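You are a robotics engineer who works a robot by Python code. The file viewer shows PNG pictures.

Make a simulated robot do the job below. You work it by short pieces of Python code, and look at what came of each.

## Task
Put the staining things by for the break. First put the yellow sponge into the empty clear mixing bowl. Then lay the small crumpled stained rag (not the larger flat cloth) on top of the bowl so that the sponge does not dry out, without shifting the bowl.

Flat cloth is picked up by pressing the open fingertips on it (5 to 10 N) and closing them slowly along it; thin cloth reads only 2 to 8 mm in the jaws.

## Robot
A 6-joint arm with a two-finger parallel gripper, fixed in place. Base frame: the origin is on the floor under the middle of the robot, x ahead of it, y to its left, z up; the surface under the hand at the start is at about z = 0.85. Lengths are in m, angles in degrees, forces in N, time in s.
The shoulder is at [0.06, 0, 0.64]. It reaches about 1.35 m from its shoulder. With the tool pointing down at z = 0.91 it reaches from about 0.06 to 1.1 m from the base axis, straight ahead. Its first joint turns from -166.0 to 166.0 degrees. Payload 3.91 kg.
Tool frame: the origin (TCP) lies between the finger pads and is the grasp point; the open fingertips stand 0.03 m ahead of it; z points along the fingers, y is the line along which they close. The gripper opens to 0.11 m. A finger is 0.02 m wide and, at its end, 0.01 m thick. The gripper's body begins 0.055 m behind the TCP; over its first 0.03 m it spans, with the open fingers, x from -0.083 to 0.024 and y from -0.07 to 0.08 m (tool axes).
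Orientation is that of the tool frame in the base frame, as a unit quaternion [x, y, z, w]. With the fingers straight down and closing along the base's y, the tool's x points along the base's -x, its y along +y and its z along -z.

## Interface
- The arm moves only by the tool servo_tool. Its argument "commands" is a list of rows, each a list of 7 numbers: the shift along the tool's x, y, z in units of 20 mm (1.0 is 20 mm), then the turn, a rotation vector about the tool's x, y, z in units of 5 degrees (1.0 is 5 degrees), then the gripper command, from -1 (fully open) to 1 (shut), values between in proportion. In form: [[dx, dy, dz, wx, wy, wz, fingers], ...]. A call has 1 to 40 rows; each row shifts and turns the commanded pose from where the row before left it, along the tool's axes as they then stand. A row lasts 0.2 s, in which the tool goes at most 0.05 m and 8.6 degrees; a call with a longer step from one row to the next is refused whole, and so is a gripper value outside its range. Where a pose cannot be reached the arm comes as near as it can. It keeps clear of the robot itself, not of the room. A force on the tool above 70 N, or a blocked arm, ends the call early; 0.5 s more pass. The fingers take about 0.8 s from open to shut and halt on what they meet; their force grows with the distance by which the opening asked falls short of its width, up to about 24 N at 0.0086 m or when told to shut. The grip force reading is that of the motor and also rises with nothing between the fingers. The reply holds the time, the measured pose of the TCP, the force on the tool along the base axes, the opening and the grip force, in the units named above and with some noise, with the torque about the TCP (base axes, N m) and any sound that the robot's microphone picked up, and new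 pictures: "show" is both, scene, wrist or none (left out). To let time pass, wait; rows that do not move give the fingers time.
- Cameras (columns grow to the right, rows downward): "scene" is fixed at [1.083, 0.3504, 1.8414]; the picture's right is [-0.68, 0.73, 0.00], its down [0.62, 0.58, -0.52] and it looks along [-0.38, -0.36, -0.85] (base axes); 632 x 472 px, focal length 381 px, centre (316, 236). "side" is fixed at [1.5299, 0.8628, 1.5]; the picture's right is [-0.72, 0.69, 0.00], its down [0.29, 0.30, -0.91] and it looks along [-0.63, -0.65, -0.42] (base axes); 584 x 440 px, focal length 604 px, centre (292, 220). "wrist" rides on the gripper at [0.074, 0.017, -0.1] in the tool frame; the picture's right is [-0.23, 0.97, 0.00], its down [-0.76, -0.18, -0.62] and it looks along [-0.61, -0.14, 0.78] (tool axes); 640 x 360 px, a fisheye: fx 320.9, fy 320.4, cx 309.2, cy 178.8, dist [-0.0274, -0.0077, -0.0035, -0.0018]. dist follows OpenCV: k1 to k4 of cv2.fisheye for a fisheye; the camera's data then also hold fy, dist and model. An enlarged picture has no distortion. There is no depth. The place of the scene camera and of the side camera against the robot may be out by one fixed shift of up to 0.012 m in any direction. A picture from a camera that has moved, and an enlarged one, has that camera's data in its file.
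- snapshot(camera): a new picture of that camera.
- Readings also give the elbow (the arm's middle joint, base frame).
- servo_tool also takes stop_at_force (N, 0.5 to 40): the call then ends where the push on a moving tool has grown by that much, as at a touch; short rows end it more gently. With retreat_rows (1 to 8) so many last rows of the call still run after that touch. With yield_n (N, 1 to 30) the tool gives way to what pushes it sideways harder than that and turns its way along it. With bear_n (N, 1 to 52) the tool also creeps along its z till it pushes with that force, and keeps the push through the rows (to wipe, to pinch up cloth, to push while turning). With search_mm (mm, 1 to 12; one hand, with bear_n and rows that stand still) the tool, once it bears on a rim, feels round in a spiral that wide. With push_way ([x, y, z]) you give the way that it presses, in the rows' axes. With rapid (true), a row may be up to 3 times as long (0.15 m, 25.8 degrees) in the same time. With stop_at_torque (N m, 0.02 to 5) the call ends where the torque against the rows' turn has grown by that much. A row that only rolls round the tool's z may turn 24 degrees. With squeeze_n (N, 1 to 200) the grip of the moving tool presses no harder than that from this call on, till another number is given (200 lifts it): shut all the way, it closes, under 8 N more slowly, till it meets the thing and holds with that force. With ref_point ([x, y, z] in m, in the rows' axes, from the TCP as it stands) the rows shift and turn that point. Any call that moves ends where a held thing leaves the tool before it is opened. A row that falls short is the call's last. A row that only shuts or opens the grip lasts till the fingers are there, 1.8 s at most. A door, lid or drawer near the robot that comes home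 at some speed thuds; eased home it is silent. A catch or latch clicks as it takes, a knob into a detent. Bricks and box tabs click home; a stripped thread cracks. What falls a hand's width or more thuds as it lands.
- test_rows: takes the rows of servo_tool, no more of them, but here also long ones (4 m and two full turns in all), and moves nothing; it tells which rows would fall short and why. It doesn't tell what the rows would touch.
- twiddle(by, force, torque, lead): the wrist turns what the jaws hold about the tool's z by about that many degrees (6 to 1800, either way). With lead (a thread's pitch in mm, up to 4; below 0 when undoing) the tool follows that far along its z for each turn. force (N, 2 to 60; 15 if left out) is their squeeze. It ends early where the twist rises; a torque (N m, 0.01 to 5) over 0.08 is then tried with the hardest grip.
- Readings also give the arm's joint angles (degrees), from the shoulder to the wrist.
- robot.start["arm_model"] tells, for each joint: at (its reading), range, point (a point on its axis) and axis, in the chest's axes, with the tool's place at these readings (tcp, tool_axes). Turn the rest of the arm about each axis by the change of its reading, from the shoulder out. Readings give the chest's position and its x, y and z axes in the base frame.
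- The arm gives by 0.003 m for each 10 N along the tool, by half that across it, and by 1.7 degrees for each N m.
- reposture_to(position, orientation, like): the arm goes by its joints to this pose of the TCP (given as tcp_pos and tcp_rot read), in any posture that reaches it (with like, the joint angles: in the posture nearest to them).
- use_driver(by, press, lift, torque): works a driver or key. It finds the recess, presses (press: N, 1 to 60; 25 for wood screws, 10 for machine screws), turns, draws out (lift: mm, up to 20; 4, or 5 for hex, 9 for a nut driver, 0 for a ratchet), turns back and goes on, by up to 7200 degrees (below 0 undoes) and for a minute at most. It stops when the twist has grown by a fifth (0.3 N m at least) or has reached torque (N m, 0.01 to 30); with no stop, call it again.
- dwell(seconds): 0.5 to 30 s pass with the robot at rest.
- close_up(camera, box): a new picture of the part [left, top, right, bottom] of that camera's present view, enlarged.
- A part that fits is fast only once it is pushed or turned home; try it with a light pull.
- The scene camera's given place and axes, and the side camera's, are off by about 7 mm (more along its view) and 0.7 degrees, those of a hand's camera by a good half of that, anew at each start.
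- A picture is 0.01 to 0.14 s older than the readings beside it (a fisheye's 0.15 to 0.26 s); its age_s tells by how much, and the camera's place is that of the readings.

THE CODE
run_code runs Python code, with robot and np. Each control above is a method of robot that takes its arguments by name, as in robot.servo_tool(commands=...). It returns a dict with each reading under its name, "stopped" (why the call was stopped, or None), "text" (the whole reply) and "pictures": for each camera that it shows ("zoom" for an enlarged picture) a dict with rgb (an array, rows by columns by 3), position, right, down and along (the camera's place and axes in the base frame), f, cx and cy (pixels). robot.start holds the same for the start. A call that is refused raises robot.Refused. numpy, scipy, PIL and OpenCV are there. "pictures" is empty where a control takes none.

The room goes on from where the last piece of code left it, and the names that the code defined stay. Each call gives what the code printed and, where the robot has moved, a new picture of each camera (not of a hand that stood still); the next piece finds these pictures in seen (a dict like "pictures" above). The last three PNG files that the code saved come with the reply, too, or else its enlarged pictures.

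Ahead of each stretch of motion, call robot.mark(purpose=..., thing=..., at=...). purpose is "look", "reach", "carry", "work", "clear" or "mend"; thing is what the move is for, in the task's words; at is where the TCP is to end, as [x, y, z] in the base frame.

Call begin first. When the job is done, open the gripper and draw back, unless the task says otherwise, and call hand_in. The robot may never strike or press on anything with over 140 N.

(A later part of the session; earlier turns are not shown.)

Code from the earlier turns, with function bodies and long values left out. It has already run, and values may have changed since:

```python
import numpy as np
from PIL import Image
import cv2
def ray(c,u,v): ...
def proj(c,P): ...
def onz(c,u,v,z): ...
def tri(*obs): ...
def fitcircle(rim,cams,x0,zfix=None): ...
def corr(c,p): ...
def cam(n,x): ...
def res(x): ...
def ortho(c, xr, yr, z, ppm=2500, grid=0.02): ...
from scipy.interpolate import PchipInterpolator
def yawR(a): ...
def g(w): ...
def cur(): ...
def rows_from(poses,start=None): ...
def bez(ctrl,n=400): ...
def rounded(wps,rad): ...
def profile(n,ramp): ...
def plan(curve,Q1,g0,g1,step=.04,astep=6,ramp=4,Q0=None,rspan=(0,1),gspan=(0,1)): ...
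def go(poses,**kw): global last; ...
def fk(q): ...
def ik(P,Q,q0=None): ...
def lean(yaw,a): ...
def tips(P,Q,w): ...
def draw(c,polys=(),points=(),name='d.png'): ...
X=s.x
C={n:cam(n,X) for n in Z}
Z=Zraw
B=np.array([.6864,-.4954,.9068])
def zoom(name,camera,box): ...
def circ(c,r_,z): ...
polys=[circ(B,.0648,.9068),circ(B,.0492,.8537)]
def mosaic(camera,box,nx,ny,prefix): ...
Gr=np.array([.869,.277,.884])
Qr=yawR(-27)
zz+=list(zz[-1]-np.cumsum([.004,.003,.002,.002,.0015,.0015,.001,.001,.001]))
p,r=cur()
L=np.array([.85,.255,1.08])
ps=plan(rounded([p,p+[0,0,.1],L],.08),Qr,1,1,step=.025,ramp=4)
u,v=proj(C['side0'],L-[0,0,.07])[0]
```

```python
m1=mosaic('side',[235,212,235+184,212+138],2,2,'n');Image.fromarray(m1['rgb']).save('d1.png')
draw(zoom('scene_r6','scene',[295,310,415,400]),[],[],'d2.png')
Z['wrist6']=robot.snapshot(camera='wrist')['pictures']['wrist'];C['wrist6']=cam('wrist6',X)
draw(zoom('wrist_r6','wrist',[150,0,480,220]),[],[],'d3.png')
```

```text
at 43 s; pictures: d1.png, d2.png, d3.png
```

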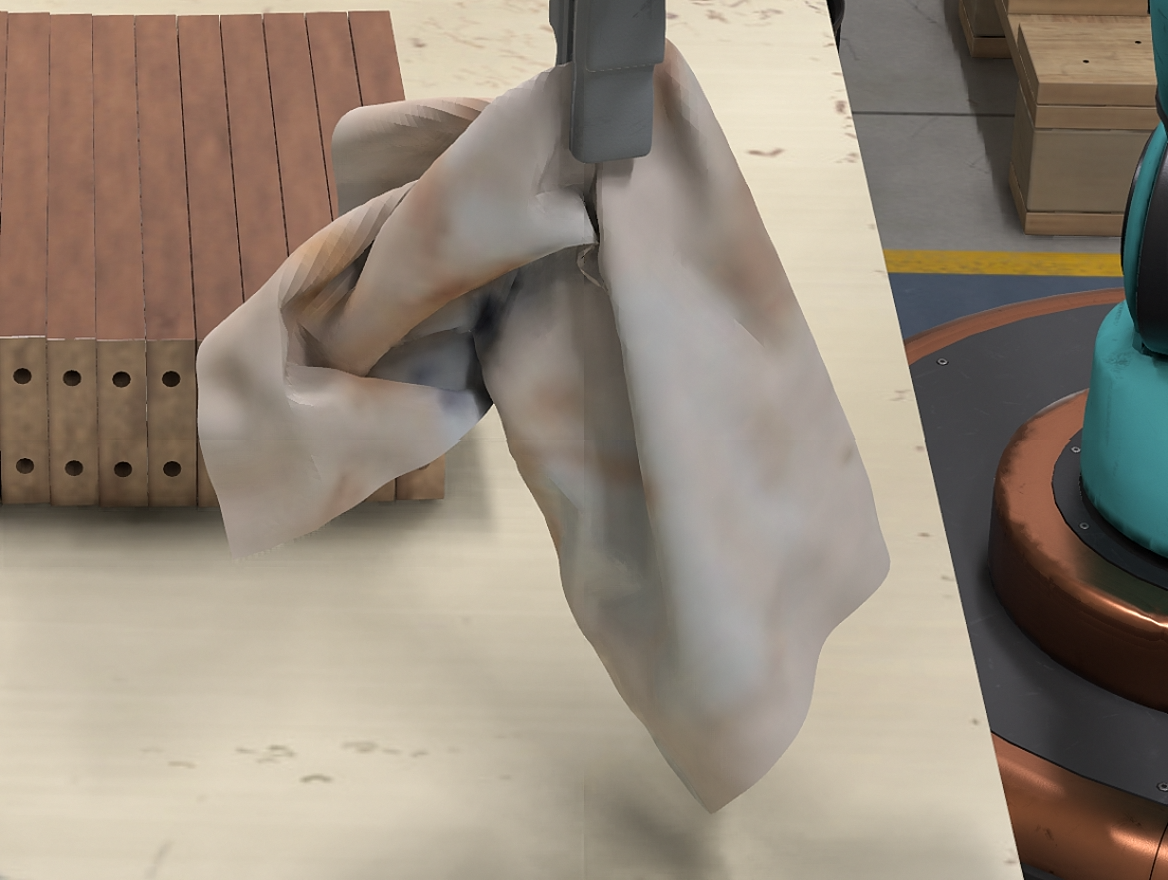

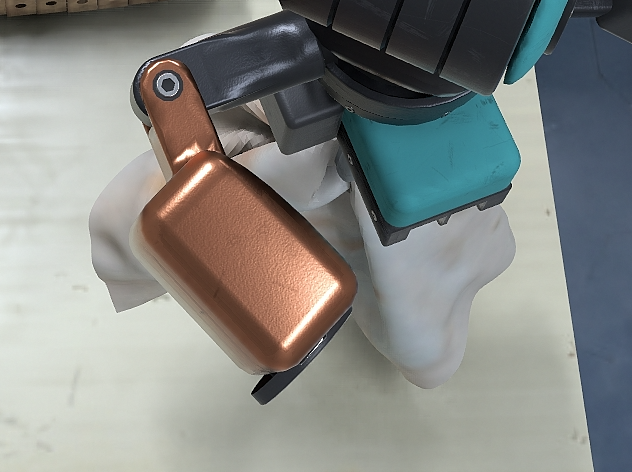

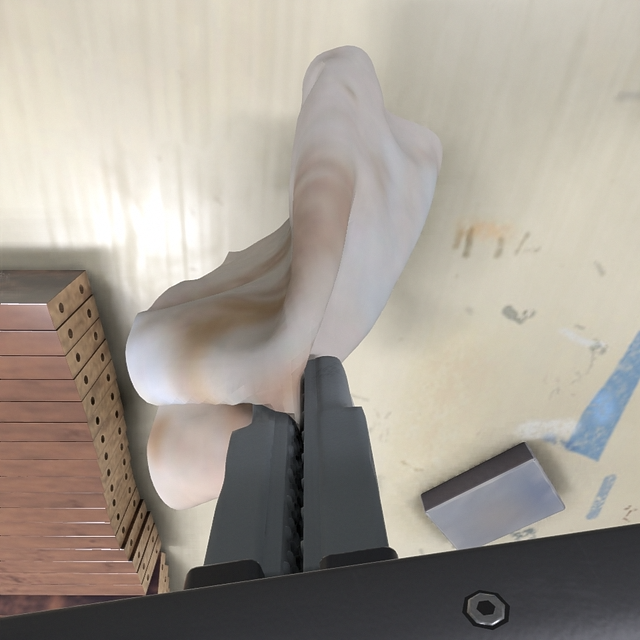

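```python
p,r=cur()
obs={'left corner':[(m1,236,561),(C['scene_r6'],117,312)],
'left bump':[(m1,198,352),(C['scene_r6'],91,215)],
'right bump':[(m1,889,568),(C['scene_r6'],513,255),(C['wrist_r6'],345,47)],
'low lobe':[(m1,730,730),(C['scene_r6'],430,385),(C['wrist_r6'],438,140)],
'low tip':[(m1,714,812),(C['scene_r6'],425,388)],
'back lobe':[(m1,340,118),(C['wrist_r6'],175,505)]}
for k,o in obs.items():
    t=tri(*o);print(k,t,t[0]-p)
for u,v in[(128,350),(231,252),(165,290)]:
    print([ (onz(C['wrist_r6'],u,v,z)-p).round(3) for z in(1.05,1.0,.95,.9)])
```

```text
left corner (array([0.9439, 0.2124, 0.9395]), [0.0002, 0.0002]) [ 0.0929 -0.044  -0.1378]
left bump (array([0.9303, 0.1838, 0.9865]), [0.0005, 0.0005]) [ 0.0793 -0.0726 -0.0908]
right bump (array([0.8004, 0.3223, 0.9243]), [0.0012, 0.0019, 0.0022]) [-0.0506  0.0659 -0.153 ]
low lobe (array([0.8621, 0.33  , 0.9021]), [0.0091, 0.0039, 0.0115]) [ 0.0111  0.0736 -0.1752]
low tip (array([0.8672, 0.3252, 0.8797]), [0.005, 0.005]) [ 0.0162  0.0688 -0.1976]
back lobe (array([0.8674, 0.1732, 1.0309]), [0.001, 0.001]) [ 0.0164 -0.0832 -0.0464]
[array([-0.042, -0.028, -0.027]), array([-0.036, -0.059, -0.077]), array([-0.031, -0.09 , -0.127]), array([-0.026, -0.121, -0.177])]
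[array([-0.041,  0.013, -0.027]), array([-0.036, -0.001, -0.077]), array([-0.03 , -0.016, -0.127]), array([-0.025, -0.031, -0.177])]
[array([-0.046, -0.007, -0.027]), array([-0.042, -0.029, -0.077]), array([-0.038, -0.052, -0.127]), array([-0.035, -0.074, -0.177])]
at 43 s; pictures: none, as the robot has not moved
```

```python
p6,r6=cur()
Qd=yawR(-72)
preD=np.array([.712,-.385,1.10])
ps=plan(rounded([p6,[.838,.20,1.16],[.73,-.31,1.16],preD],.08),Qd,1,1,step=.035,ramp=5,rspan=(.05,.9))
t=robot.test_rows(commands=rows_from(ps))['text'];print(len(ps),t)
if 'fall short:' not in t:
    robot.mark(purpose='carry',thing='small crumpled stained rag',at=[B[0],B[1],.945])
    go(ps)
    p,r=cur()
    u,v=proj(C['side0'],p-[0,0.03,.12])[0]
    m2=mosaic('side',[u-80,v-60,u+80,v+60],2,2,'o');Image.fromarray(m2['rgb']).save('d1.png')
    u,v=proj(C['scene0'],p-[0,0.02,.12])[0]
    s2=mosaic('scene',[u-71,v-53,u+71,v+53],2,2,'o');Image.fromarray(s2['rgb']).save('d2.png')
    draw(zoom('wrist_r7','wrist',[150,0,480,220]),[],[],'d3.png')
```

```text
25 every row is in reach
clock: 49.5
tcp_pos: [0.7073, -0.3847, 1.0961]
tcp_rot: [0.589, 0.808, 0.001, -0.004]
ft_force: [0.2, -0.2, 0.3]
ft_torque: [0.0, -0.01, 0.05]
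gripper_width: 0.0022
grip_force: 24.0
joint angles: [30.8, 16.4, 0.0, 67.1, 0.2, 96.7, 41.4]
elbow: [0.2443, -0.1051, 1.1961]
joints allow a turn about the tool's z of: [130.0, -210.0]
chest position: [0.0621, -0.0016, 0.6383]
chest axes: [[1.0, 0.0, -0.0038], [0.0, 1.0, 0.0017], [0.0038, -0.0017, 1.0]]
at 52 s; pictures: scene, wrist, side, d1.png, d2.png, d3.png
```

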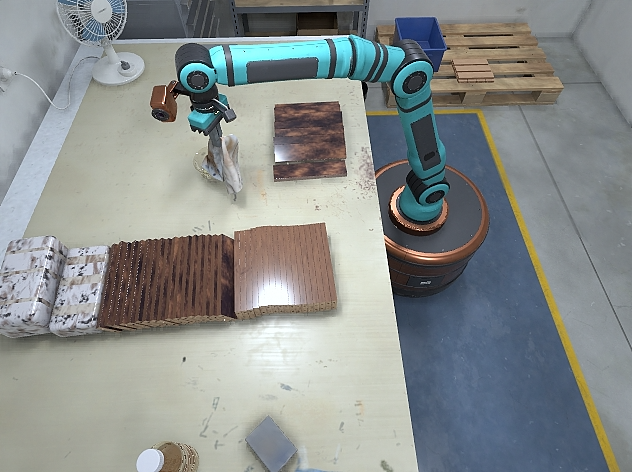

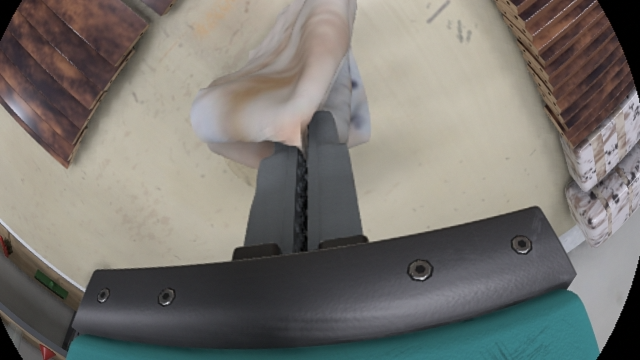

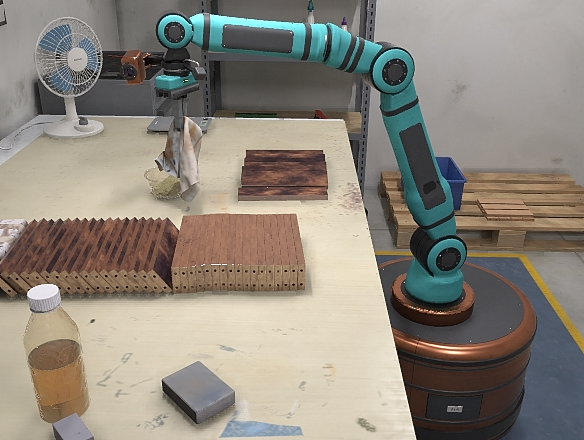

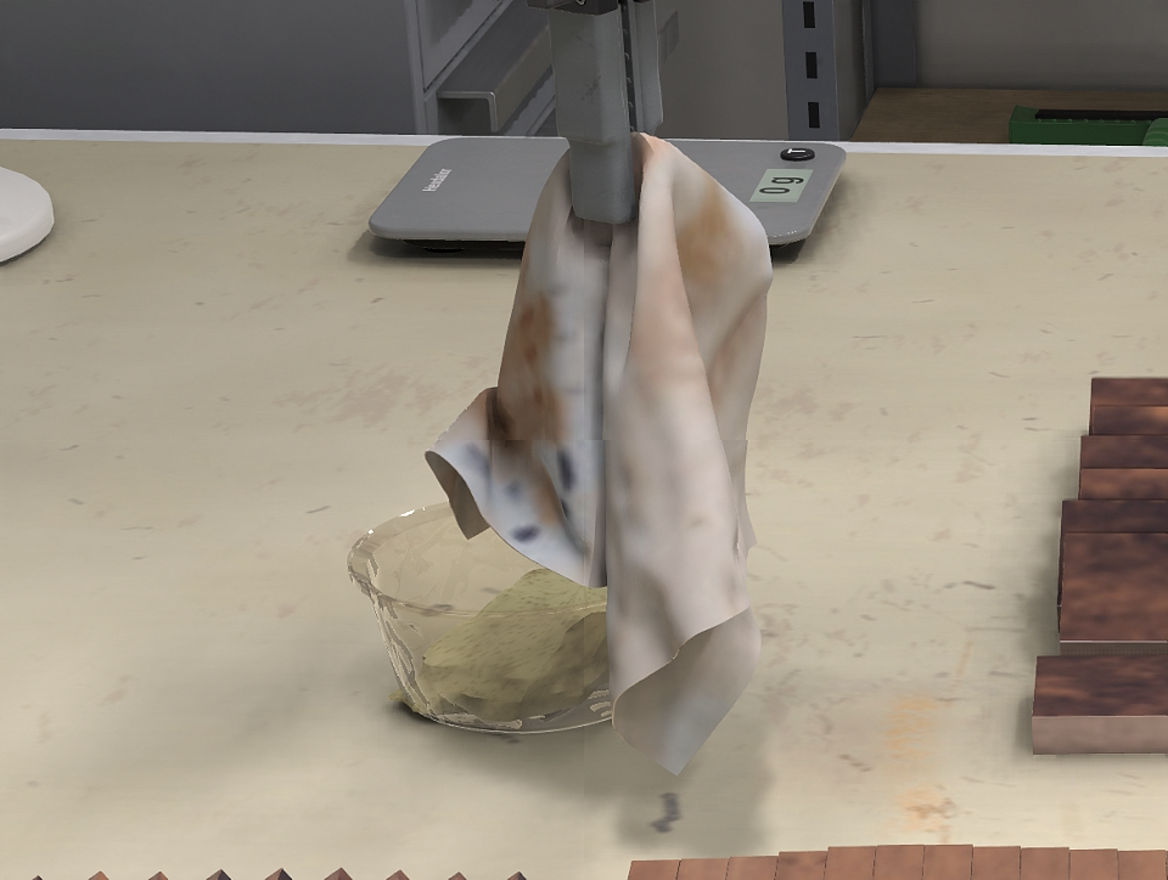

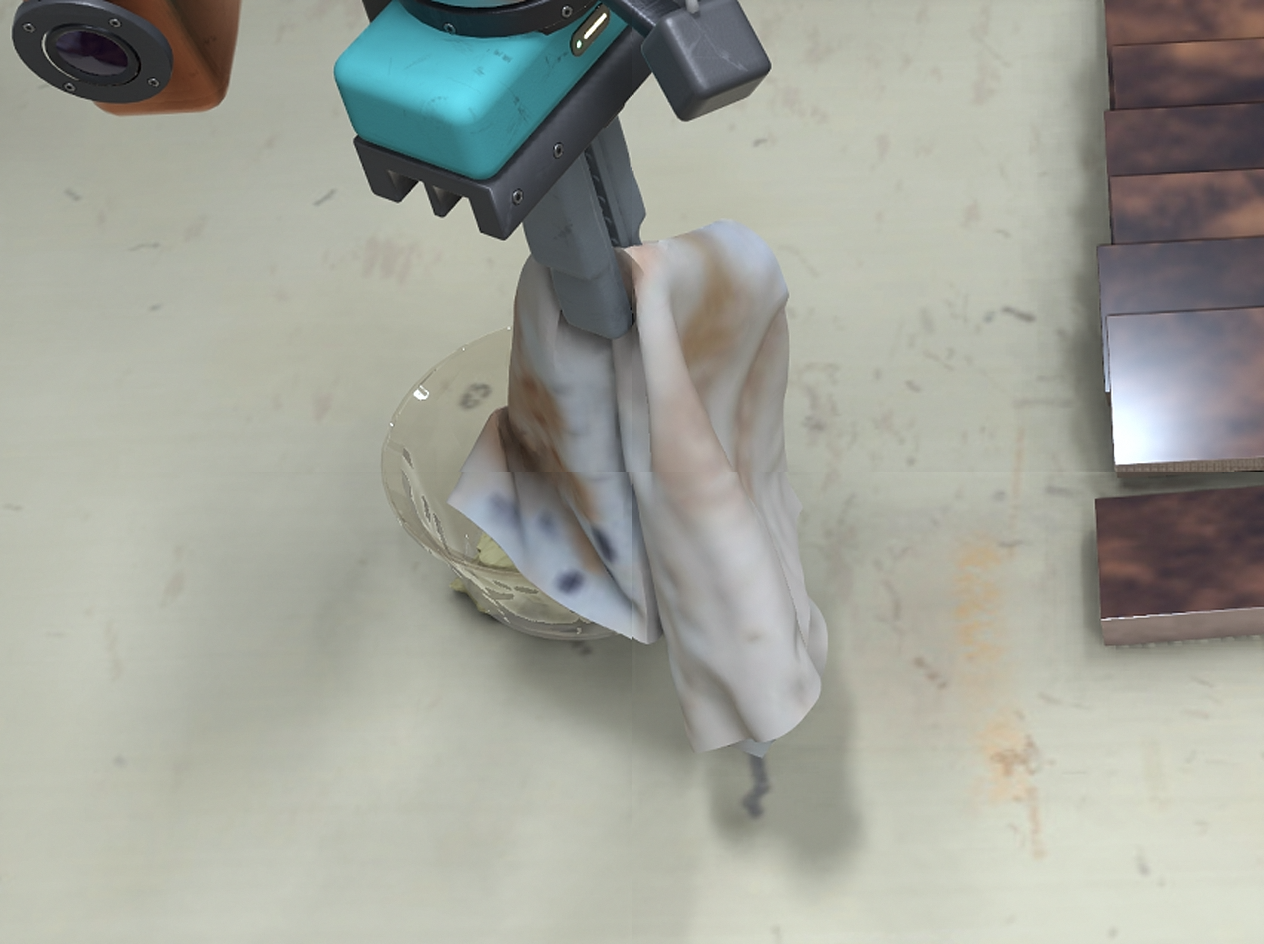

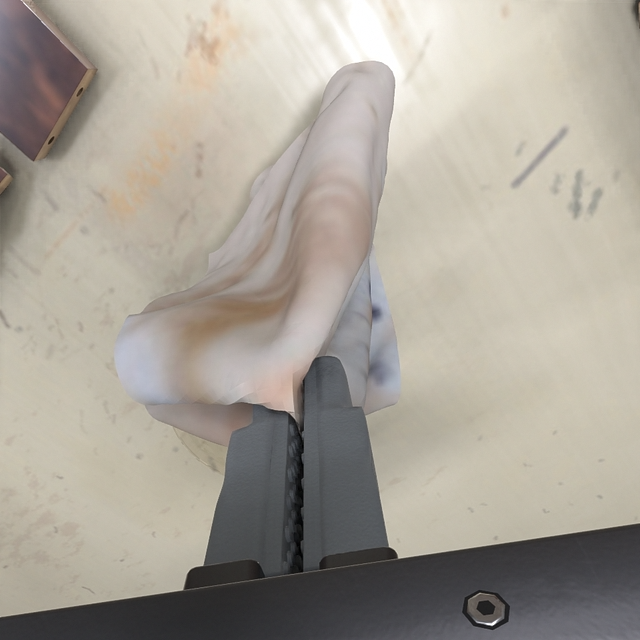

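```python
p,r=cur();w7=C['wrist_r7']
obs={'blue spot':[(m2,525,534),(s2,570,581),(w7,381,376)],
'blue2':[(m2,565,468),(s2,603,543)],
'left tip':[(m2,426,455),(s2,448,501)],
'left top':[(m2,490,389),(s2,498,409)],
'cd low':[(m2,598,586),(s2,650,643)],
'low tip':[(m2,678,775),(s2,762,757)],
'lobe dot':[(m2,697,520),(s2,755,636)],
'lobe edge L':[(m2,615,700),(s2,697,750)],
'lobe edge R':[(m2,747,606),(s2,820,690)],
'B?':[(m2,756,545),(s2,803,507),(w7,209,255)],
'shoulder':[(m2,765,240),(s2,765,240),(w7,116,350)],
'stain':[(m2,705,245),(s2,712,300),(w7,205,335)],
'right low':[(m2,760,645),(s2,827,640),(w7,252,185)]}
for k,o in obs.items():
    t=tri(*o);print(k,t,t[0]-p,r.inv().apply(t[0]-p))
u,v=proj(C['side0'],p-[0,0.03,.12])[0]
m3=mosaic('side',[u-80,v-60,u+80,v+60],2,2,'p');Image.fromarray(m3['rgb']).save('d1.png')
draw(zoom('wrist_r8','wrist',[150,0,480,220]),polys,[],'d3.png')
```

```text
blue spot (array([ 0.7442, -0.4149,  0.9529]), [0.0089, 0.0106, 0.0189]) [ 0.0369 -0.0302 -0.1432] [-0.0411  0.0263  0.1428]
blue2 (array([ 0.736 , -0.3834,  0.9805]), [0.0001, 0.0001]) [ 0.0287  0.0013 -0.1156] [-0.0084  0.0281  0.1155]
left tip (array([ 0.7575, -0.4394,  0.976 ]), [0.0006, 0.0006]) [ 0.0502 -0.0547 -0.1201] [-0.0684  0.0314  0.1195]
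left top (array([ 0.7262, -0.4452,  0.9918]), [0.001, 0.001]) [ 0.0189 -0.0605 -0.1043] [-0.0642 -0.0002  0.1038]
cd low (array([ 0.7368, -0.3694,  0.9412]), [0.0011, 0.0011]) [ 0.0295  0.0153 -0.1549] [0.0044 0.0332 0.1548]
low tip (array([ 0.7149, -0.3593,  0.866 ]), [0.0001, 0.0001]) [ 0.0076  0.0254 -0.2301] [0.0201 0.0157 0.2302]
lobe dot (array([ 0.726 , -0.3197,  0.9762]), [0.0004, 0.0004]) [ 0.0187  0.065  -0.1199] [0.0552 0.0381 0.1202]
lobe edge L (array([ 0.7441, -0.3496,  0.9062]), [0.0007, 0.0007]) [ 0.0368  0.0351 -0.1899] [0.0207 0.0464 0.1899]
lobe edge R (array([ 0.7134, -0.3108,  0.9441]), [0.0009, 0.0009]) [ 0.0061  0.0739 -0.152 ] [0.0673 0.0289 0.1524]
B? (array([ 0.6589, -0.3827,  0.9333]), [0.0008, 0.0015, 0.0009]) [-0.0484  0.002  -0.1628] [ 0.0155 -0.045   0.1631]
shoulder (array([ 0.6451, -0.3862,  1.0446]), [0.0017, 0.0041, 0.0027]) [-0.0622 -0.0015 -0.0515] [ 0.0172 -0.0595  0.0518]
stain (array([ 0.6774, -0.3744,  1.0514]), [0.0013, 0.0024, 0.0018]) [-0.0299  0.0103 -0.0447] [ 0.0186 -0.0252  0.0449]
right low (array([ 0.68  , -0.3527,  0.9077]), [0.0009, 0.0011, 0.0014]) [-0.0273  0.032  -0.1884] [ 0.0374 -0.0156  0.1887]
at 52 s; pictures: d1.png, d3.png
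```

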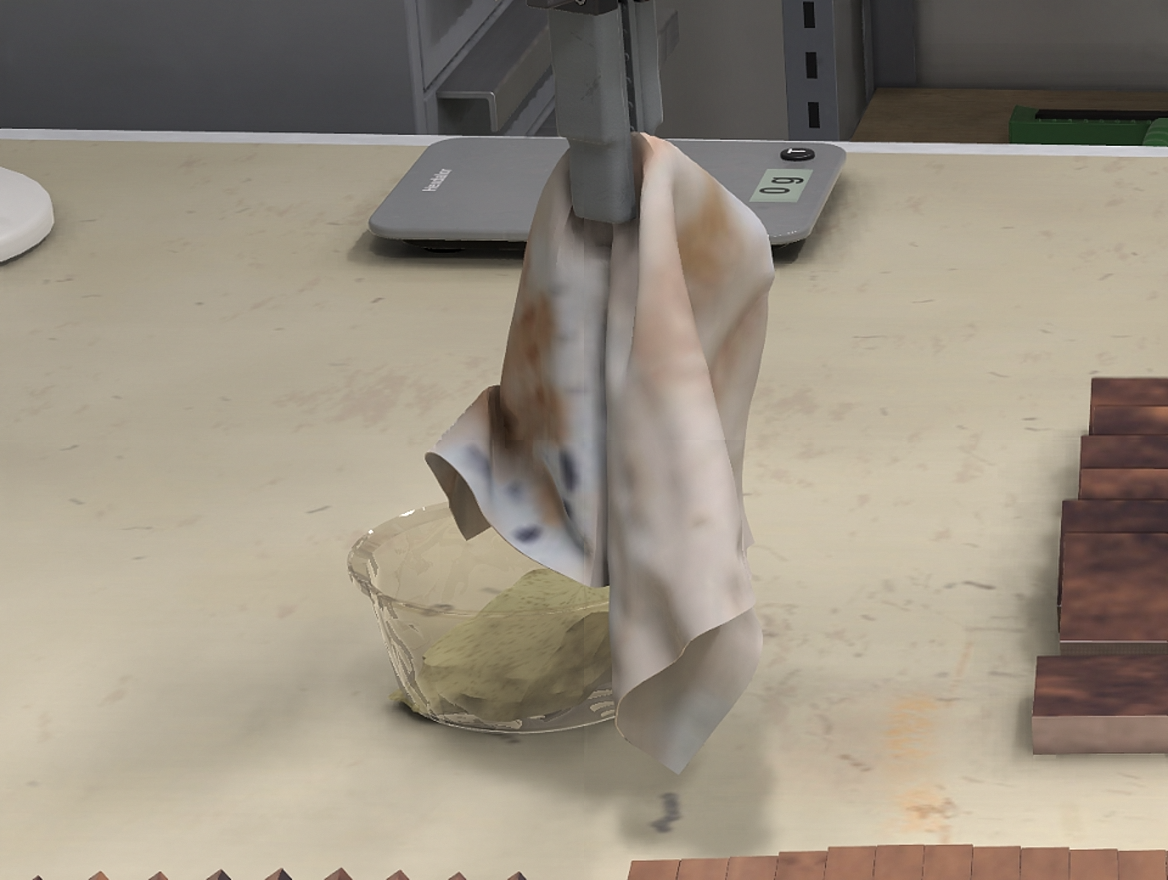

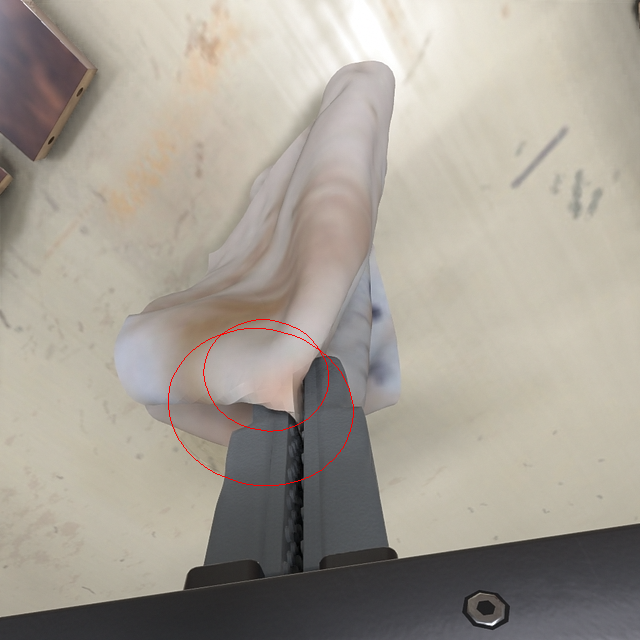

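```python
import time,shutil,os
print(os.cpu_count(), shutil.which('gcc'), shutil.which('cc'))
```

```text
2 None None
at 52 s; pictures: none, as the robot has not moved
```

```python
import scipy.sparse as sps
from scipy.spatial import cKDTree
class Cloth:
    def __init__(s,na=15,nb=11,h=.0195,lb=.022):
        s.na,s.nb,s.h=na,nb,h;s.N=na*nb
        A,Bq=np.meshgrid(np.arange(na),np.arange(nb),indexing='ij');s.M=np.c_[A.ravel()*h,Bq.ravel()*h]
        s.id=idx=lambda i,j:i*nb+j
        T=[]
        for i in range(na-1):
            for j in range(nb-1):
                a,b,c,d=idx(i,j),idx(i+1,j),idx(i+1,j+1),idx(i,j+1)
                T+=[(a,b,c),(a,c,d)] if (i+j)%2==0 else [(a,b,d),(b,c,d)]
        s.T=np.array(T);E={}
        for t in T:
            for k in range(3):E.setdefault(tuple(sorted((t[k],t[(k+1)%3]))),[]).append(t[(k+2)%3])
        s.E=np.array(list(E));ne=len(E)
        s.D=sps.csr_matrix((np.tile([1.,-1.],ne),(np.repeat(np.arange(ne),2),s.E.ravel())),shape=(ne,s.N));s.DT=s.D.T.tocsr()
        s.L0=np.linalg.norm(s.D@s.M,axis=1)
        K=np.zeros((s.N,s.N));cot=lambda u,v:(u@v)/abs(u[0]*v[1]-u[1]*v[0])
        for (a,b),o in E.items():
            if len(o)<2:continue
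            x0,x1,x2,x3=s.M[[a,b,*o]];e0=x1-x0
            c1,c2,c3,c4=cot(e0,x2-x0),cot(e0,x3-x0),cot(-e0,x2-x1),cot(-e0,x3-x1)
            k=np.array([c3+c4,c1+c2,-c1-c3,-c2-c4]);ii=[a,b,*o];K[np.ix_(ii,ii)]+=np.outer(k,k)/h**2
        s.K=sps.csr_matrix(K*9.81*lb**3/h**2)
        s.S=sps.vstack([sps.eye(s.N),abs(s.D)*.5]).tocsr();s.ST=s.S.T.tocsr()
        s.pin=[idx(6,4),idx(6,3),idx(6,5)];s.pinT=np.array([[0,0,.012],[0,-.002,.031],[0,.002,.031]])
    def run(s,x,pinf,T,trel=1e9,world=True,guide=None,dself=.011,mu=.6,dt=1e-3,damp=3.):
        # x: N,B,3 ; bowl at origin, table z=0
        x=x.copy();v=np.zeros_like(x);N,Bn,_=x.shape;mm=lambda A,y:(A@y.reshape(y.shape[0],-1)).reshape(-1,Bn,3)
        off=np.zeros((1,Bn,3));off[0,:,0]=np.arange(Bn)*2;anch=np.zeros((s.S.shape[0],Bn,3))
        for it in range(int(T/dt)):
            t=it*dt;d=mm(s.D,x);l=np.sqrt((d*d).sum(-1,keepdims=True));n=d/l;dv=(mm(s.D,v)*n).sum(-1,keepdims=True)
            f=-mm(s.DT,n*(1.2e5*(l-s.L0[:,None,None])+40*dv))-mm(s.K,x+.01*v)-damp*v;f[...,2]-=9.81
            if guide is not None and t<guide[2]: f[guide[0]]+=3000*min(1,t*2)*(guide[1]-x[guide[0]])-40*v[guide[0]]
            if dself:
                xf=x.reshape(-1,3)
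                if it%20==0:
                    pr=cKDTree((x+off).reshape(-1,3)).query_pairs(dself+.005,output_type='ndarray')
                if len(pr):
                    dd=xf[pr[:,0]]-xf[pr[:,1]];ll=np.linalg.norm(dd,axis=1,keepdims=True)+1e-9;pen=np.maximum(dself-ll,0)
                    vf=v.reshape(-1,3);ff=dd/ll*pen*2e4-(pen>0)*60*(vf[pr[:,0]]-vf[pr[:,1]]);F=f.reshape(-1,3);np.add.at(F,pr[:,0],ff);np.add.at(F,pr[:,1],-ff)
            if world:
                y=mm(s.S,x);w=mm(s.S,v);rr=np.hypot(y[...,0],y[...,1])+1e-9
                a0,a1=np.array([.047,0]),np.array([.061,.052]);e=a1-a0
                tt=np.clip(((rr-a0[0])*e[0]+y[...,2]*e[1])/(e@e),0,1);dr=rr-a0[0]-tt*e[0];dz=y[...,2]-tt*e[1];ds=np.hypot(dr,dz)+1e-9
                pen=.0065-ds;nn=np.stack([dr/ds*y[...,0]/rr,dr/ds*y[...,1]/rr,dz/ds],-1)
                p2=np.where(rr<.04,.028,.001)-y[...,2];p2=np.minimum(p2,.003);m=p2>pen;pen=np.where(m,p2,pen);nn[m]=[0,0,1]
                c=pen>0;nc=nn[c];wc=w[c];wn=(wc*nc).sum(-1,keepdims=True);fn=np.maximum(3e4*pen[c][:,None]-40*wn,0)
                an=anch[c]+wc*dt;an-=nc*(an*nc).sum(-1,keepdims=True);al=np.linalg.norm(an,axis=1,keepdims=True)+1e-12
                an*=np.minimum(1,mu*fn/(2e4*al));anch[:]=0;anch[c]=an
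                Fc=np.zeros_like(y);Fc[c]=nc*fn-2e4*an;f+=mm(s.ST,Fc)
            v+=dt*f
            if t<trel:
                v[s.pin]=(pinf(t+dt)-x[s.pin])/dt
            x+=dt*v
        return x
cl=Cloth()
# hanging shape in a frame with x=tool x, y=-tool y, z up, origin at TCP
tl=lambda P:np.array(P)*[1,-1,-1]
rel=cl.M-cl.M[cl.id(6,4)];rad=np.linalg.norm(rel,axis=1)
x0=np.c_[rel[:,0],np.sign(rel[:,1])*np.maximum(abs(rel[:,1])-.0175,0),.012+.019*(abs(rel[:,1])>.01)]
gd={(14,10):(.02,.016,.22),(7,10):(.004,.033,.135),(14,7):(.021,.046,.185),(14,4):(.067,.029,.152),(14,1):(.037,-.016,.18),(13,0):(.0155,-.045,.16),(7,0):(.017,-.06,.052),(2,10):(-.066,.031,.13),(0,10):(-.06,-.005,.165),(2,0):(-.04,-.06,.085),(0,3):(-.05,-.03,.12)}
gi=[cl.id(*k) for k in gd];gp=tl(list(gd.values()))[:,None]
t0=time.time()
xg=cl.run(tl(x0)[:,None],lambda t:tl(cl.pinT)[:,None],1.5,world=False,guide=(gi,gp,9),damp=8)
xh=cl.run(xg,lambda t:tl(cl.pinT)[:,None],2.,world=False,damp=8)
print(time.time()-t0)
for k,i in zip(gd,gi):print(k,gd[k],tl(xg[i,0]),tl(xh[i,0]))
def render(x,ax=(0,1,2),ppm=900,size=260,bowl=True,c0=(0,0)):
    im=np.full((size,size,3),60,np.uint8);P=np.c_[size/2+(x[:,ax[0]]-c0[0])*ppm,size/2-(x[:,ax[1]]-c0[1])*ppm]
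    for t in cl.T[np.argsort(x[cl.T][:,:,ax[2]].mean(1))]:
        n=np.cross(x[t[1]]-x[t[0]],x[t[2]]-x[t[0]]);n/=np.linalg.norm(n);sh=110+140*abs(n[ax[2]])
        cv2.fillConvexPoly(im,P[t].round().astype(np.int32),(sh,sh,sh) if n[ax[2]]<0 else(sh,sh*.85,sh*.6))
    yy,xx=np.mgrid[:size,:size];m=np.hypot(xx-size/2,yy-size/2)<.058*ppm;cov=(im[...,0][m]>60).mean()
    if bowl:cv2.circle(im,(size//2,size//2),int(.062*ppm),(255,0,0),1)
    return im,cov
Image.fromarray(np.vstack([np.hstack([render(x_[:,0],ax,bowl=False,c0=(0,-.11*(ax[1]==2)))[0] for ax in[(0,1,2),(0,2,1),(1,2,0)]]) for x_ in(xg,xh)])).save('d1.png')
```

```text
0.3198559284210205
(14, 10) (0.02, 0.016, 0.22) [0.0089 0.0155 0.2057] [0.0024 0.0474 0.2069]
(7, 10) (0.004, 0.033, 0.135) [0.0171 0.0173 0.1292] [ 0.0269 -0.0187  0.1246]
(14, 7) (0.021, 0.046, 0.185) [0.0211 0.0521 0.1774] [0.0467 0.0465 0.1735]
(14, 4) (0.067, 0.029, 0.152) [0.0628 0.0276 0.1592] [ 0.0545 -0.0044  0.1652]
(14, 1) (0.037, -0.016, 0.18) [ 0.0336 -0.0186  0.1801] [ 0.0011 -0.0087  0.1848]
(13, 0) (0.0155, -0.045, 0.16) [ 0.0164 -0.0373  0.1681] [-0.0239 -0.0064  0.1731]
(7, 0) (0.017, -0.06, 0.052) [ 0.0176 -0.0443  0.0701] [ 0.0023 -0.0257  0.0871]
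(2, 10) (-0.066, 0.031, 0.13) [-0.0514  0.0333  0.1388] [-0.0014  0.0345  0.1507]
(0, 10) (-0.06, -0.005, 0.165) [-0.0571  0.0043  0.1647] [-0.0312  0.0467  0.1721]
(2, 0) (-0.04, -0.06, 0.085) [-0.0187 -0.066   0.0949] [ 0.0108 -0.0518  0.108 ]
(0, 3) (-0.05, -0.03, 0.12) [-0.0702 -0.0284  0.107 ] [-0.0521 -0.0239  0.1204]
at 52 s; pictures: d1.png
```

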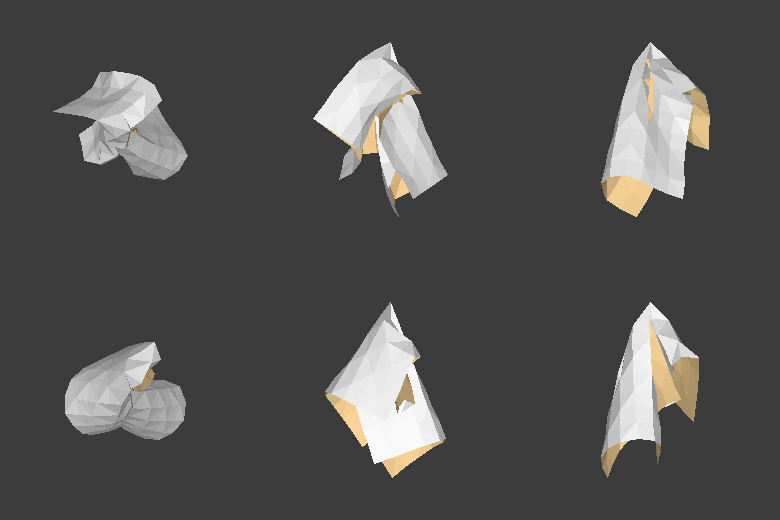

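```python
models=[];ims=[]
for lb,two,ds in[(.022,1,.011),(.028,0,.011),(.028,1,.011),(.034,1,.011),(.026,1,0),(.034,0,0)]:
    c_=Cloth(lb=lb)
    if two:
        c_.pin=[c_.id(i,j) for i in(6,7) for j in(4,3,5)];c_.pinT=np.array([[xx,yy,zz] for xx in(-.00975,.00975) for yy,zz in[(0,.010),(-.003,.029),(.003,.029)]])
    pf=lambda t:tl(c_.pinT)[:,None]
    xg=c_.run(tl(x0-[.00975*two,0,0])[:,None],pf,1.5,world=False,guide=(gi,gp,9),damp=25,dself=ds)
    xh=c_.run(xg,pf,2.,world=False,damp=12,dself=ds)
    print(lb,two,ds,np.linalg.norm(xh[gi]-gp,axis=-1).mean())
    models.append((c_,xh,ds));ims.append(np.vstack([render(xh[:,0],ax,bowl=False,c0=(0,-.11*(ax[1]==2)),size=220)[0] for ax in[(0,1,2),(0,2,1),(1,2,0)]]))
Image.fromarray(np.hstack(ims)).save('d1.png')
def traj(phi,lat,d1,h1,s_,h2,e,h3):
    u=np.array([np.cos(np.radians(phi)),-np.sin(np.radians(phi)),0]);w=np.array([-u[1],u[0],0]);z=np.array([0,0,1])
    return np.array([u*.11+w*lat+z*.245,u*d1+w*lat+z*h1,-u*s_+w*lat+z*h2,-u*e+w*lat+z*h3])
def evalu(W,mods,mu=.7):
    W=np.array(W);ts=np.array([0,1.2,3.4,4.4]);I=PchipInterpolator(ts,W.transpose(1,0,2));out=[];imgs=[]
    tab=I(np.clip(np.arange(0,6,1e-3),0,4.4))
    for c_,xh,ds in mods:
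        xf=c_.run(xh+W[None,:,0],lambda t:tl(c_.pinT)[:,None]+tab[int(round(t*1e3))][None],5.8,trel=4.6,dself=ds,mu=mu)
        rs=[render(xf[:,b],ppm=450,size=150) for b in range(len(W))];out.append([a[1] for a in rs]);imgs.append(np.hstack([a[0] for a in rs]))
    return np.array(out),np.vstack(imgs)
cases=[(60,0,0,.24,0,.14,0,.095)]+[(phi,0,.06,.18,s_,.11,e,.095) for phi in(30,60,90) for s_,e in[(.02,.02),(.05,.05),(.06,.02)]]
t0=time.time();cv,im=evalu([traj(*c_) for c_ in cases],models);print(time.time()-t0)
for c_,v in zip(cases,cv.T):print(c_,v.round(2),v.mean().round(3))
Image.fromarray(im).save('d2.png')
```

```text
0.022 1 0.011 0.054663364123605236
0.028 0 0.011 0.0660779086642712
0.028 1 0.011 0.06342583994926242
code28:34: RuntimeWarning: overflow encountered in multiply
  t=it*dt;d=mm(s.D,x);l=np.sqrt((d*d).sum(-1,keepdims=True));n=d/l;dv=(mm(s.D,v)*n).sum(-1,keepdims=True)
numpy/_core/_methods.py:51: RuntimeWarning: overflow encountered in reduce
  return umr_sum(a, axis, dtype, out, keepdims, initial, where)
code28:35: RuntimeWarning: invalid value encountered in multiply
  f=-mm(s.DT,n*(1.2e5*(l-s.L0[:,None,None])+40*dv))-mm(s.K,x+.01*v)-damp*v;f[...,2]-=9.81
Traceback (most recent call last):
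  File "code29", line 8, in <module>
    xg=c_.run(tl(x0-[.00975*two,0,0])[:,None],pf,1.5,world=False,guide=(gi,gp,9),damp=25,dself=ds)
  File "code28", line 40, in run
    pr=cKDTree((x+off).reshape(-1,3)).query_pairs(dself+.005,output_type='ndarray')
       ~~~~~~~^^^^^^^^^^^^^^^^^^^^^^^
ValueError: data must be finite, check for nan or inf values
at 52 s; pictures: none, as the robot has not moved
```

```python
models=[];ims=[]
for lb,two,ds in[(.022,0,.011),(.022,1,.011),(.028,0,.011),(.028,1,.011),(.026,1,0),(.026,0,0)]:
    c_=Cloth(lb=lb)
    if two:
        c_.pin=[c_.id(i,j) for i in(6,7) for j in(4,3,5)];c_.pinT=np.array([[xx,yy,zz] for xx in(-.00975,.00975) for yy,zz in[(0,.010),(-.003,.029),(.003,.029)]])
    pf=lambda t:tl(c_.pinT)[:,None]
    xg=c_.run(tl(x0-[.00975*two,0,0])[:,None],pf,1.5,world=False,guide=(gi,gp,9),damp=25,dself=ds,dt=5e-4)
    xh=c_.run(xg,pf,2.,world=False,damp=12,dself=ds,dt=5e-4)
    print(lb,two,ds,np.linalg.norm(xg[gi]-gp,axis=-1).mean(),np.linalg.norm(xh[gi]-gp,axis=-1).mean())
    models.append((c_,xh,ds));ims.append(np.vstack([render(x_[:,0],ax,bowl=False,c0=(0,-.11*(ax[1]==2)),size=200,ppm=800)[0] for x_ in(xg,xh) for ax in[(0,1,2),(0,2,1)]]))
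Image.fromarray(np.hstack(ims)).save('d1.png')
```

```text
0.022 0 0.011 0.01474712465681756 0.04156322024930332
0.022 1 0.011 0.01862227501584636 0.054662046989923135
0.028 0 0.011 0.020207756375352295 0.06607230468953597
0.028 1 0.011 0.023508170942090935 0.06342594484534264
0.026 1 0 0.02088832286938013 0.06416734172798401
0.026 0 0 0.018354499764983094 0.07401417462930425
at 52 s; pictures: d1.png
```

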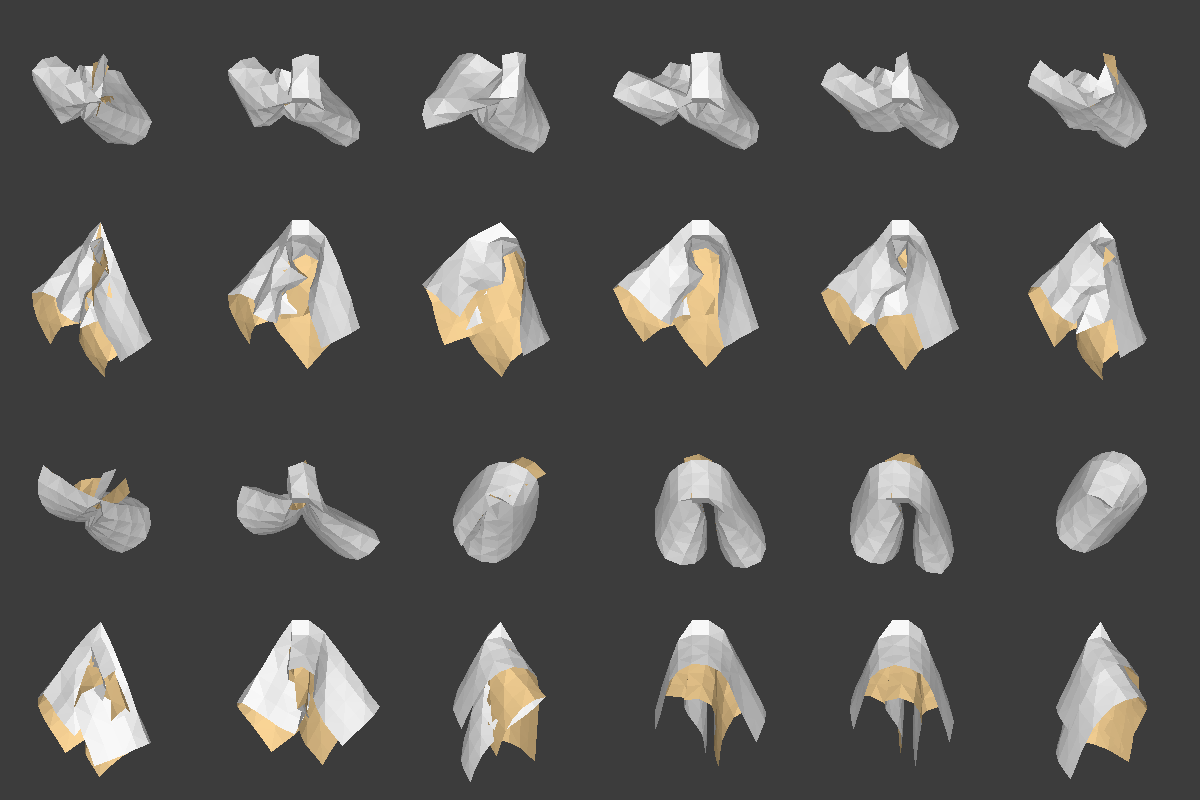

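```python
models=[]
for lb,two,ds in[(.013,1,.011),(.016,0,.011),(.016,1,0),(.019,1,.011),(.019,0,0),(.022,1,.011),(.026,1,.011)]:
    c_=Cloth(lb=lb)
    if two:
        c_.pin=[c_.id(i,j) for i in(6,7) for j in(4,3,5)];c_.pinT=np.array([[xx,yy,zz] for xx in(-.00975,.00975) for yy,zz in[(0,.010),(-.003,.029),(.003,.029)]])
    pf=lambda t:tl(c_.pinT)[:,None]
    xg=c_.run(tl(x0-[.00975*two,0,0])[:,None],pf,1.5,world=False,guide=(gi,gp,9),damp=25,dself=ds,dt=5e-4)
    xh=c_.run(xg,pf,2.,world=False,damp=12,dself=ds,dt=5e-4)
    print(lb,two,ds,np.linalg.norm(xg[gi]-gp,axis=-1).mean(),np.linalg.norm(xh[gi]-gp,axis=-1).mean())
    models.append((c_,xh,ds))
def traj(phi,lat,d1,h1,s_,h2,e,h3):
    u=np.array([np.cos(np.radians(phi)),-np.sin(np.radians(phi)),0]);w=np.array([-u[1],u[0],0]);z=np.array([0,0,1])
    return np.array([u*.11+w*lat+z*.245,u*d1+w*lat+z*h1,-u*s_+w*lat+z*h2,-u*e+w*lat+z*h3])
def evalu(W,mods,mu=.7):
    W=np.array(W);ts=np.array([0,1.2,3.4,4.4]);I=PchipInterpolator(ts,W.transpose(1,0,2));out=[];imgs=[]
    tab=I(np.clip(np.arange(0,6,1e-3),0,4.4))
    for c_,xh,ds in mods:
        xf=c_.run(xh+W[None,:,0],lambda t:tl(c_.pinT)[:,None]+tab[int(round(t*1e3))][None],5.8,trel=4.6,dself=ds,mu=mu)
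        rs=[render(xf[:,b],ppm=400,size=130) for b in range(len(W))];out.append([a[1] for a in rs]);imgs.append(np.hstack([a[0] for a in rs]))
    return np.array(out),np.vstack(imgs)
cases=[(60,0,0,.24,0,.14,0,.095)]+[(phi,0,.06,.18,s_,.11,e,.095) for phi in(30,60,90) for s_,e in[(.02,.02),(.05,.05),(.06,.02)]]
t0=time.time();cv,im=evalu([traj(*c_) for c_ in cases],models);print(time.time()-t0)
for c_,v in zip(cases,cv.T):print(c_,v.round(2),v.mean().round(3))
Image.fromarray(im).save('d2.png')
```

```text
0.013 1 0.011 0.015116126149033033 0.042280364432589444
0.016 0 0.011 0.014290779440723916 0.04818643934276024
0.016 1 0 0.016787049861726654 0.06520004732306829
0.019 1 0.011 0.017438544061293287 0.05741361965527299
0.019 0 0 0.013638289788090986 0.05806666894520778
0.022 1 0.011 0.01862227501584636 0.054662046989923135
0.026 1 0.011 0.02189810016424075 0.06304664025665357
30.635385751724243
(60, 0, 0, 0.24, 0, 0.14, 0, 0.095) [0.72 0.8  0.69 0.85 0.76 0.85 0.81] 0.783
(30, 0, 0.06, 0.18, 0.02, 0.11, 0.02, 0.095) [0.7  0.67 0.64 0.62 0.48 0.59 0.68] 0.623
(30, 0, 0.06, 0.18, 0.05, 0.11, 0.05, 0.095) [0.92 0.8  0.74 0.81 0.71 0.89 0.89] 0.825
(30, 0, 0.06, 0.18, 0.06, 0.11, 0.02, 0.095) [0.85 0.85 0.81 0.83 0.77 0.87 0.88] 0.836
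(60, 0, 0.06, 0.18, 0.02, 0.11, 0.02, 0.095) [0.64 0.61 0.68 0.67 0.5  0.64 0.63] 0.624
(60, 0, 0.06, 0.18, 0.05, 0.11, 0.05, 0.095) [0.88 0.79 0.8  0.89 0.76 0.85 0.8 ] 0.825
(60, 0, 0.06, 0.18, 0.06, 0.11, 0.02, 0.095) [0.84 0.83 0.89 0.95 0.77 0.84 0.93] 0.865
(90, 0, 0.06, 0.18, 0.02, 0.11, 0.02, 0.095) [0.7  0.64 0.72 0.69 0.5  0.57 0.71] 0.647
(90, 0, 0.06, 0.18, 0.05, 0.11, 0.05, 0.095) [0.95 0.82 0.88 0.91 0.73 0.86 0.95] 0.872
(90, 0, 0.06, 0.18, 0.06, 0.11, 0.02, 0.095) [0.91 0.84 0.89 0.95 0.71 0.95 0.99] 0.892
at 52 s; pictures: d2.png
```

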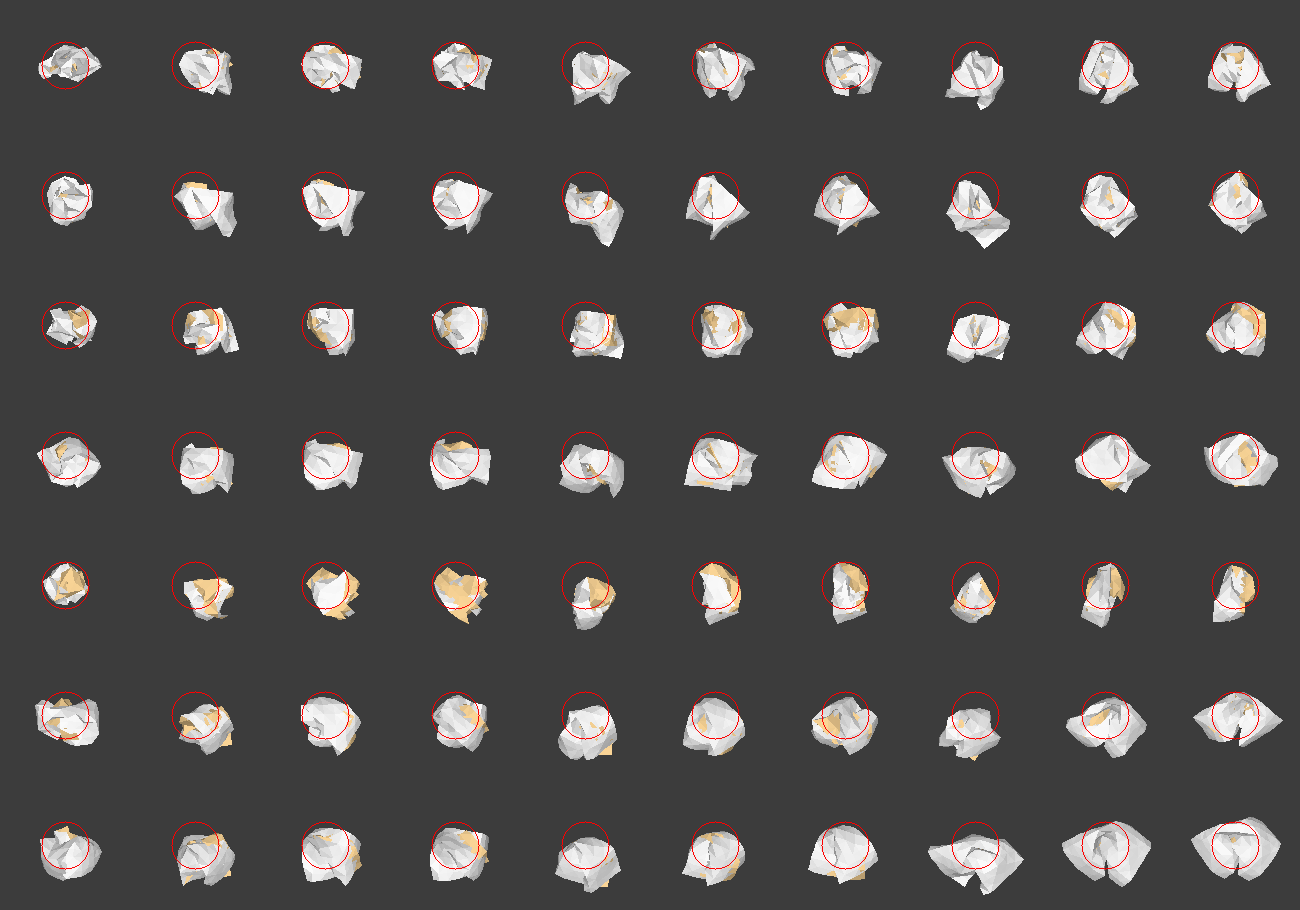

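```python
rng=np.random.default_rng(0)
lo=np.array([65,-.025,.03,.13,.05,.10,-.01,.088]);hi=np.array([125,.025,.08,.22,.11,.17,.06,.105])
DATA=[]
def batch(n,lo,hi,mods):
    for mi in mods:
        cs=lo+(hi-lo)*rng.random((n,8));cv,im=evalu([traj(*c_) for c_ in cs],[models[mi]],mu=rng.uniform(.5,.9))
        for c_,v in zip(cs,cv[0]):DATA.append([mi,*c_,v])
t0=time.time();batch(24,lo,hi,range(7));print(time.time()-t0,len(DATA))
```

```text
64.95769739151001 168
at 52 s; pictures: none, as the robot has not moved
```

```python
t0=time.time();batch(30,lo,hi,range(7));print(time.time()-t0,len(DATA))
def fit():
    D=np.array(DATA);U=(D[:,1:9]-lo)/(hi-lo)*2-1
    ft=lambda U:np.c_[U,np.stack([U[:,i]*U[:,j] for i in range(8) for j in range(i,8)],1)]
    A=np.c_[np.eye(7)[D[:,0].astype(int)],ft(U)];reg=np.diag([0]*7+[1]*(A.shape[1]-7))*2.
    w=np.linalg.solve(A.T@A+reg,A.T@D[:,9]);print('res',np.std(A@w-D[:,9]),'base',w[:7],'lin',w[7:15])
    Uc=rng.uniform(-.9,.9,(200000,8));sc=ft(Uc)@w[7:]+w[:7].mean();top=np.argsort(-sc)[:200]
    print(sc[top].mean(),lo+(hi-lo)*(Uc[top].mean(0)+1)/2,(hi-lo)*Uc[top].std(0)/2)
    print(D[np.argsort(-(D[:,9]-w[D[:,0].astype(int)]))[:12]])
fit()
```

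```text
84.68336486816406 378
res 0.09002604141064117 base [0.78   0.8535 0.7654 0.8236 0.8173 0.8344 0.9021] lin [-0.0239 -0.0499 -0.0173  0.0103 -0.1019 -0.0829  0.0087 -0.003 ]
0.9655107994302529 [83.74   -0.0028  0.0433  0.1762  0.0651  0.1083  0.0451  0.0926] [17.3026  0.0047  0.0082  0.0214  0.0077  0.0044  0.0111  0.0048]
[[  2.      75.1993  -0.0175   0.0361   0.1369   0.0821   0.1116   0.0465
    0.0884   0.9811]
 [  0.     116.7907   0.0021   0.045    0.168    0.0517   0.1087   0.0369
    0.099    0.9793]
 [  2.      86.0778  -0.0167   0.0587   0.1639   0.0524   0.1151   0.0235
    0.0927   0.9646]
 [  0.     112.4795  -0.0015   0.0577   0.1699   0.0533   0.1224   0.0539
    0.0982   0.9711]
 [  2.      87.4764  -0.0013   0.0408   0.162    0.0634   0.1197   0.0549
    0.0951   0.9421]
 [  0.     108.5218   0.0094   0.0762   0.1989   0.0733   0.1034   0.0359
    0.0882   0.9492]
 [  0.      66.6643  -0.0146   0.0524   0.1771   0.0575   0.1321   0.0446
    0.1      0.9421]
 [  5.      82.1072   0.       0.0348   0.1429   0.0904   0.1167   0.0328
    0.0969   0.99  ]
 [  5.     115.4678  -0.0156   0.0461   0.218    0.0544   0.1237   0.0208
    0.0962   0.9882]
 [  3.      98.9065  -0.0185   0.0326   0.2056   0.0577   0.1095   0.036
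    0.0917   0.9746]
 [  5.      98.6484   0.0148   0.0521   0.1337   0.0613   0.1063   0.0133
    0.0996   0.9835]
 [  3.      70.5704  -0.0096   0.0399   0.1791   0.0753   0.1251   0.017
    0.0949   0.9705]]
at 52 s; pictures: none, as the robot has not moved
```

```python
p,r=cur()
az=np.radians(25);ud=np.array([np.cos(az),np.sin(az),0]);wd=np.array([-ud[1],ud[0],0])
def BP(d,z,lat=0): return np.array([B[0],B[1],z])+ud*d+wd*lat
ps=plan(rounded([p,BP(.115,1.092),BP(.045,1.028),BP(.02,1.01)],.05),Qd,1,1,step=.012,ramp=4)
t=robot.test_rows(commands=rows_from(ps))['text'];print(len(ps),t)
def look3(tag):
    global sd,sc
    sd=mosaic('side',[100,120,100+136,120+102],2,2,tag);draw(sd,polys,[],'d1.png')
    sc=mosaic('scene',[148,112,148+128,112+96],2,2,tag);draw(sc,polys,[],'d2.png')
    draw(zoom('wrist_'+tag,'wrist',[120,0,500,260]),polys,[],'d3.png')
if 'fall short:' not in t:
    robot.mark(purpose='carry',thing='small crumpled stained rag',at=BP(-.04,.945).tolist())
    go(ps);look3('q')
```

```text
21 every row is in reach
clock: 56.1
tcp_pos: [0.7056, -0.4862, 1.0073]
tcp_rot: [0.589, 0.808, 0.001, -0.002]
ft_force: [-0.2, -0.3, -1.0]
ft_torque: [0.02, 0.01, 0.03]
gripper_width: 0.0022
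grip_force: 24.6
joint angles: [37.1, 21.0, 0.0, 69.6, 0.1, 89.3, 35.1]
elbow: [0.2644, -0.1542, 1.1778]
joints allow a turn about the tool's z of: [130.0, -200.0]
chest position: [0.0622, -0.002, 0.6383]
chest axes: [[1.0, 0.0, -0.004], [0.0, 1.0, 0.0023], [0.004, -0.0023, 1.0]]
at 57 s; pictures: scene, wrist, side, d1.png, d2.png, d3.png
```

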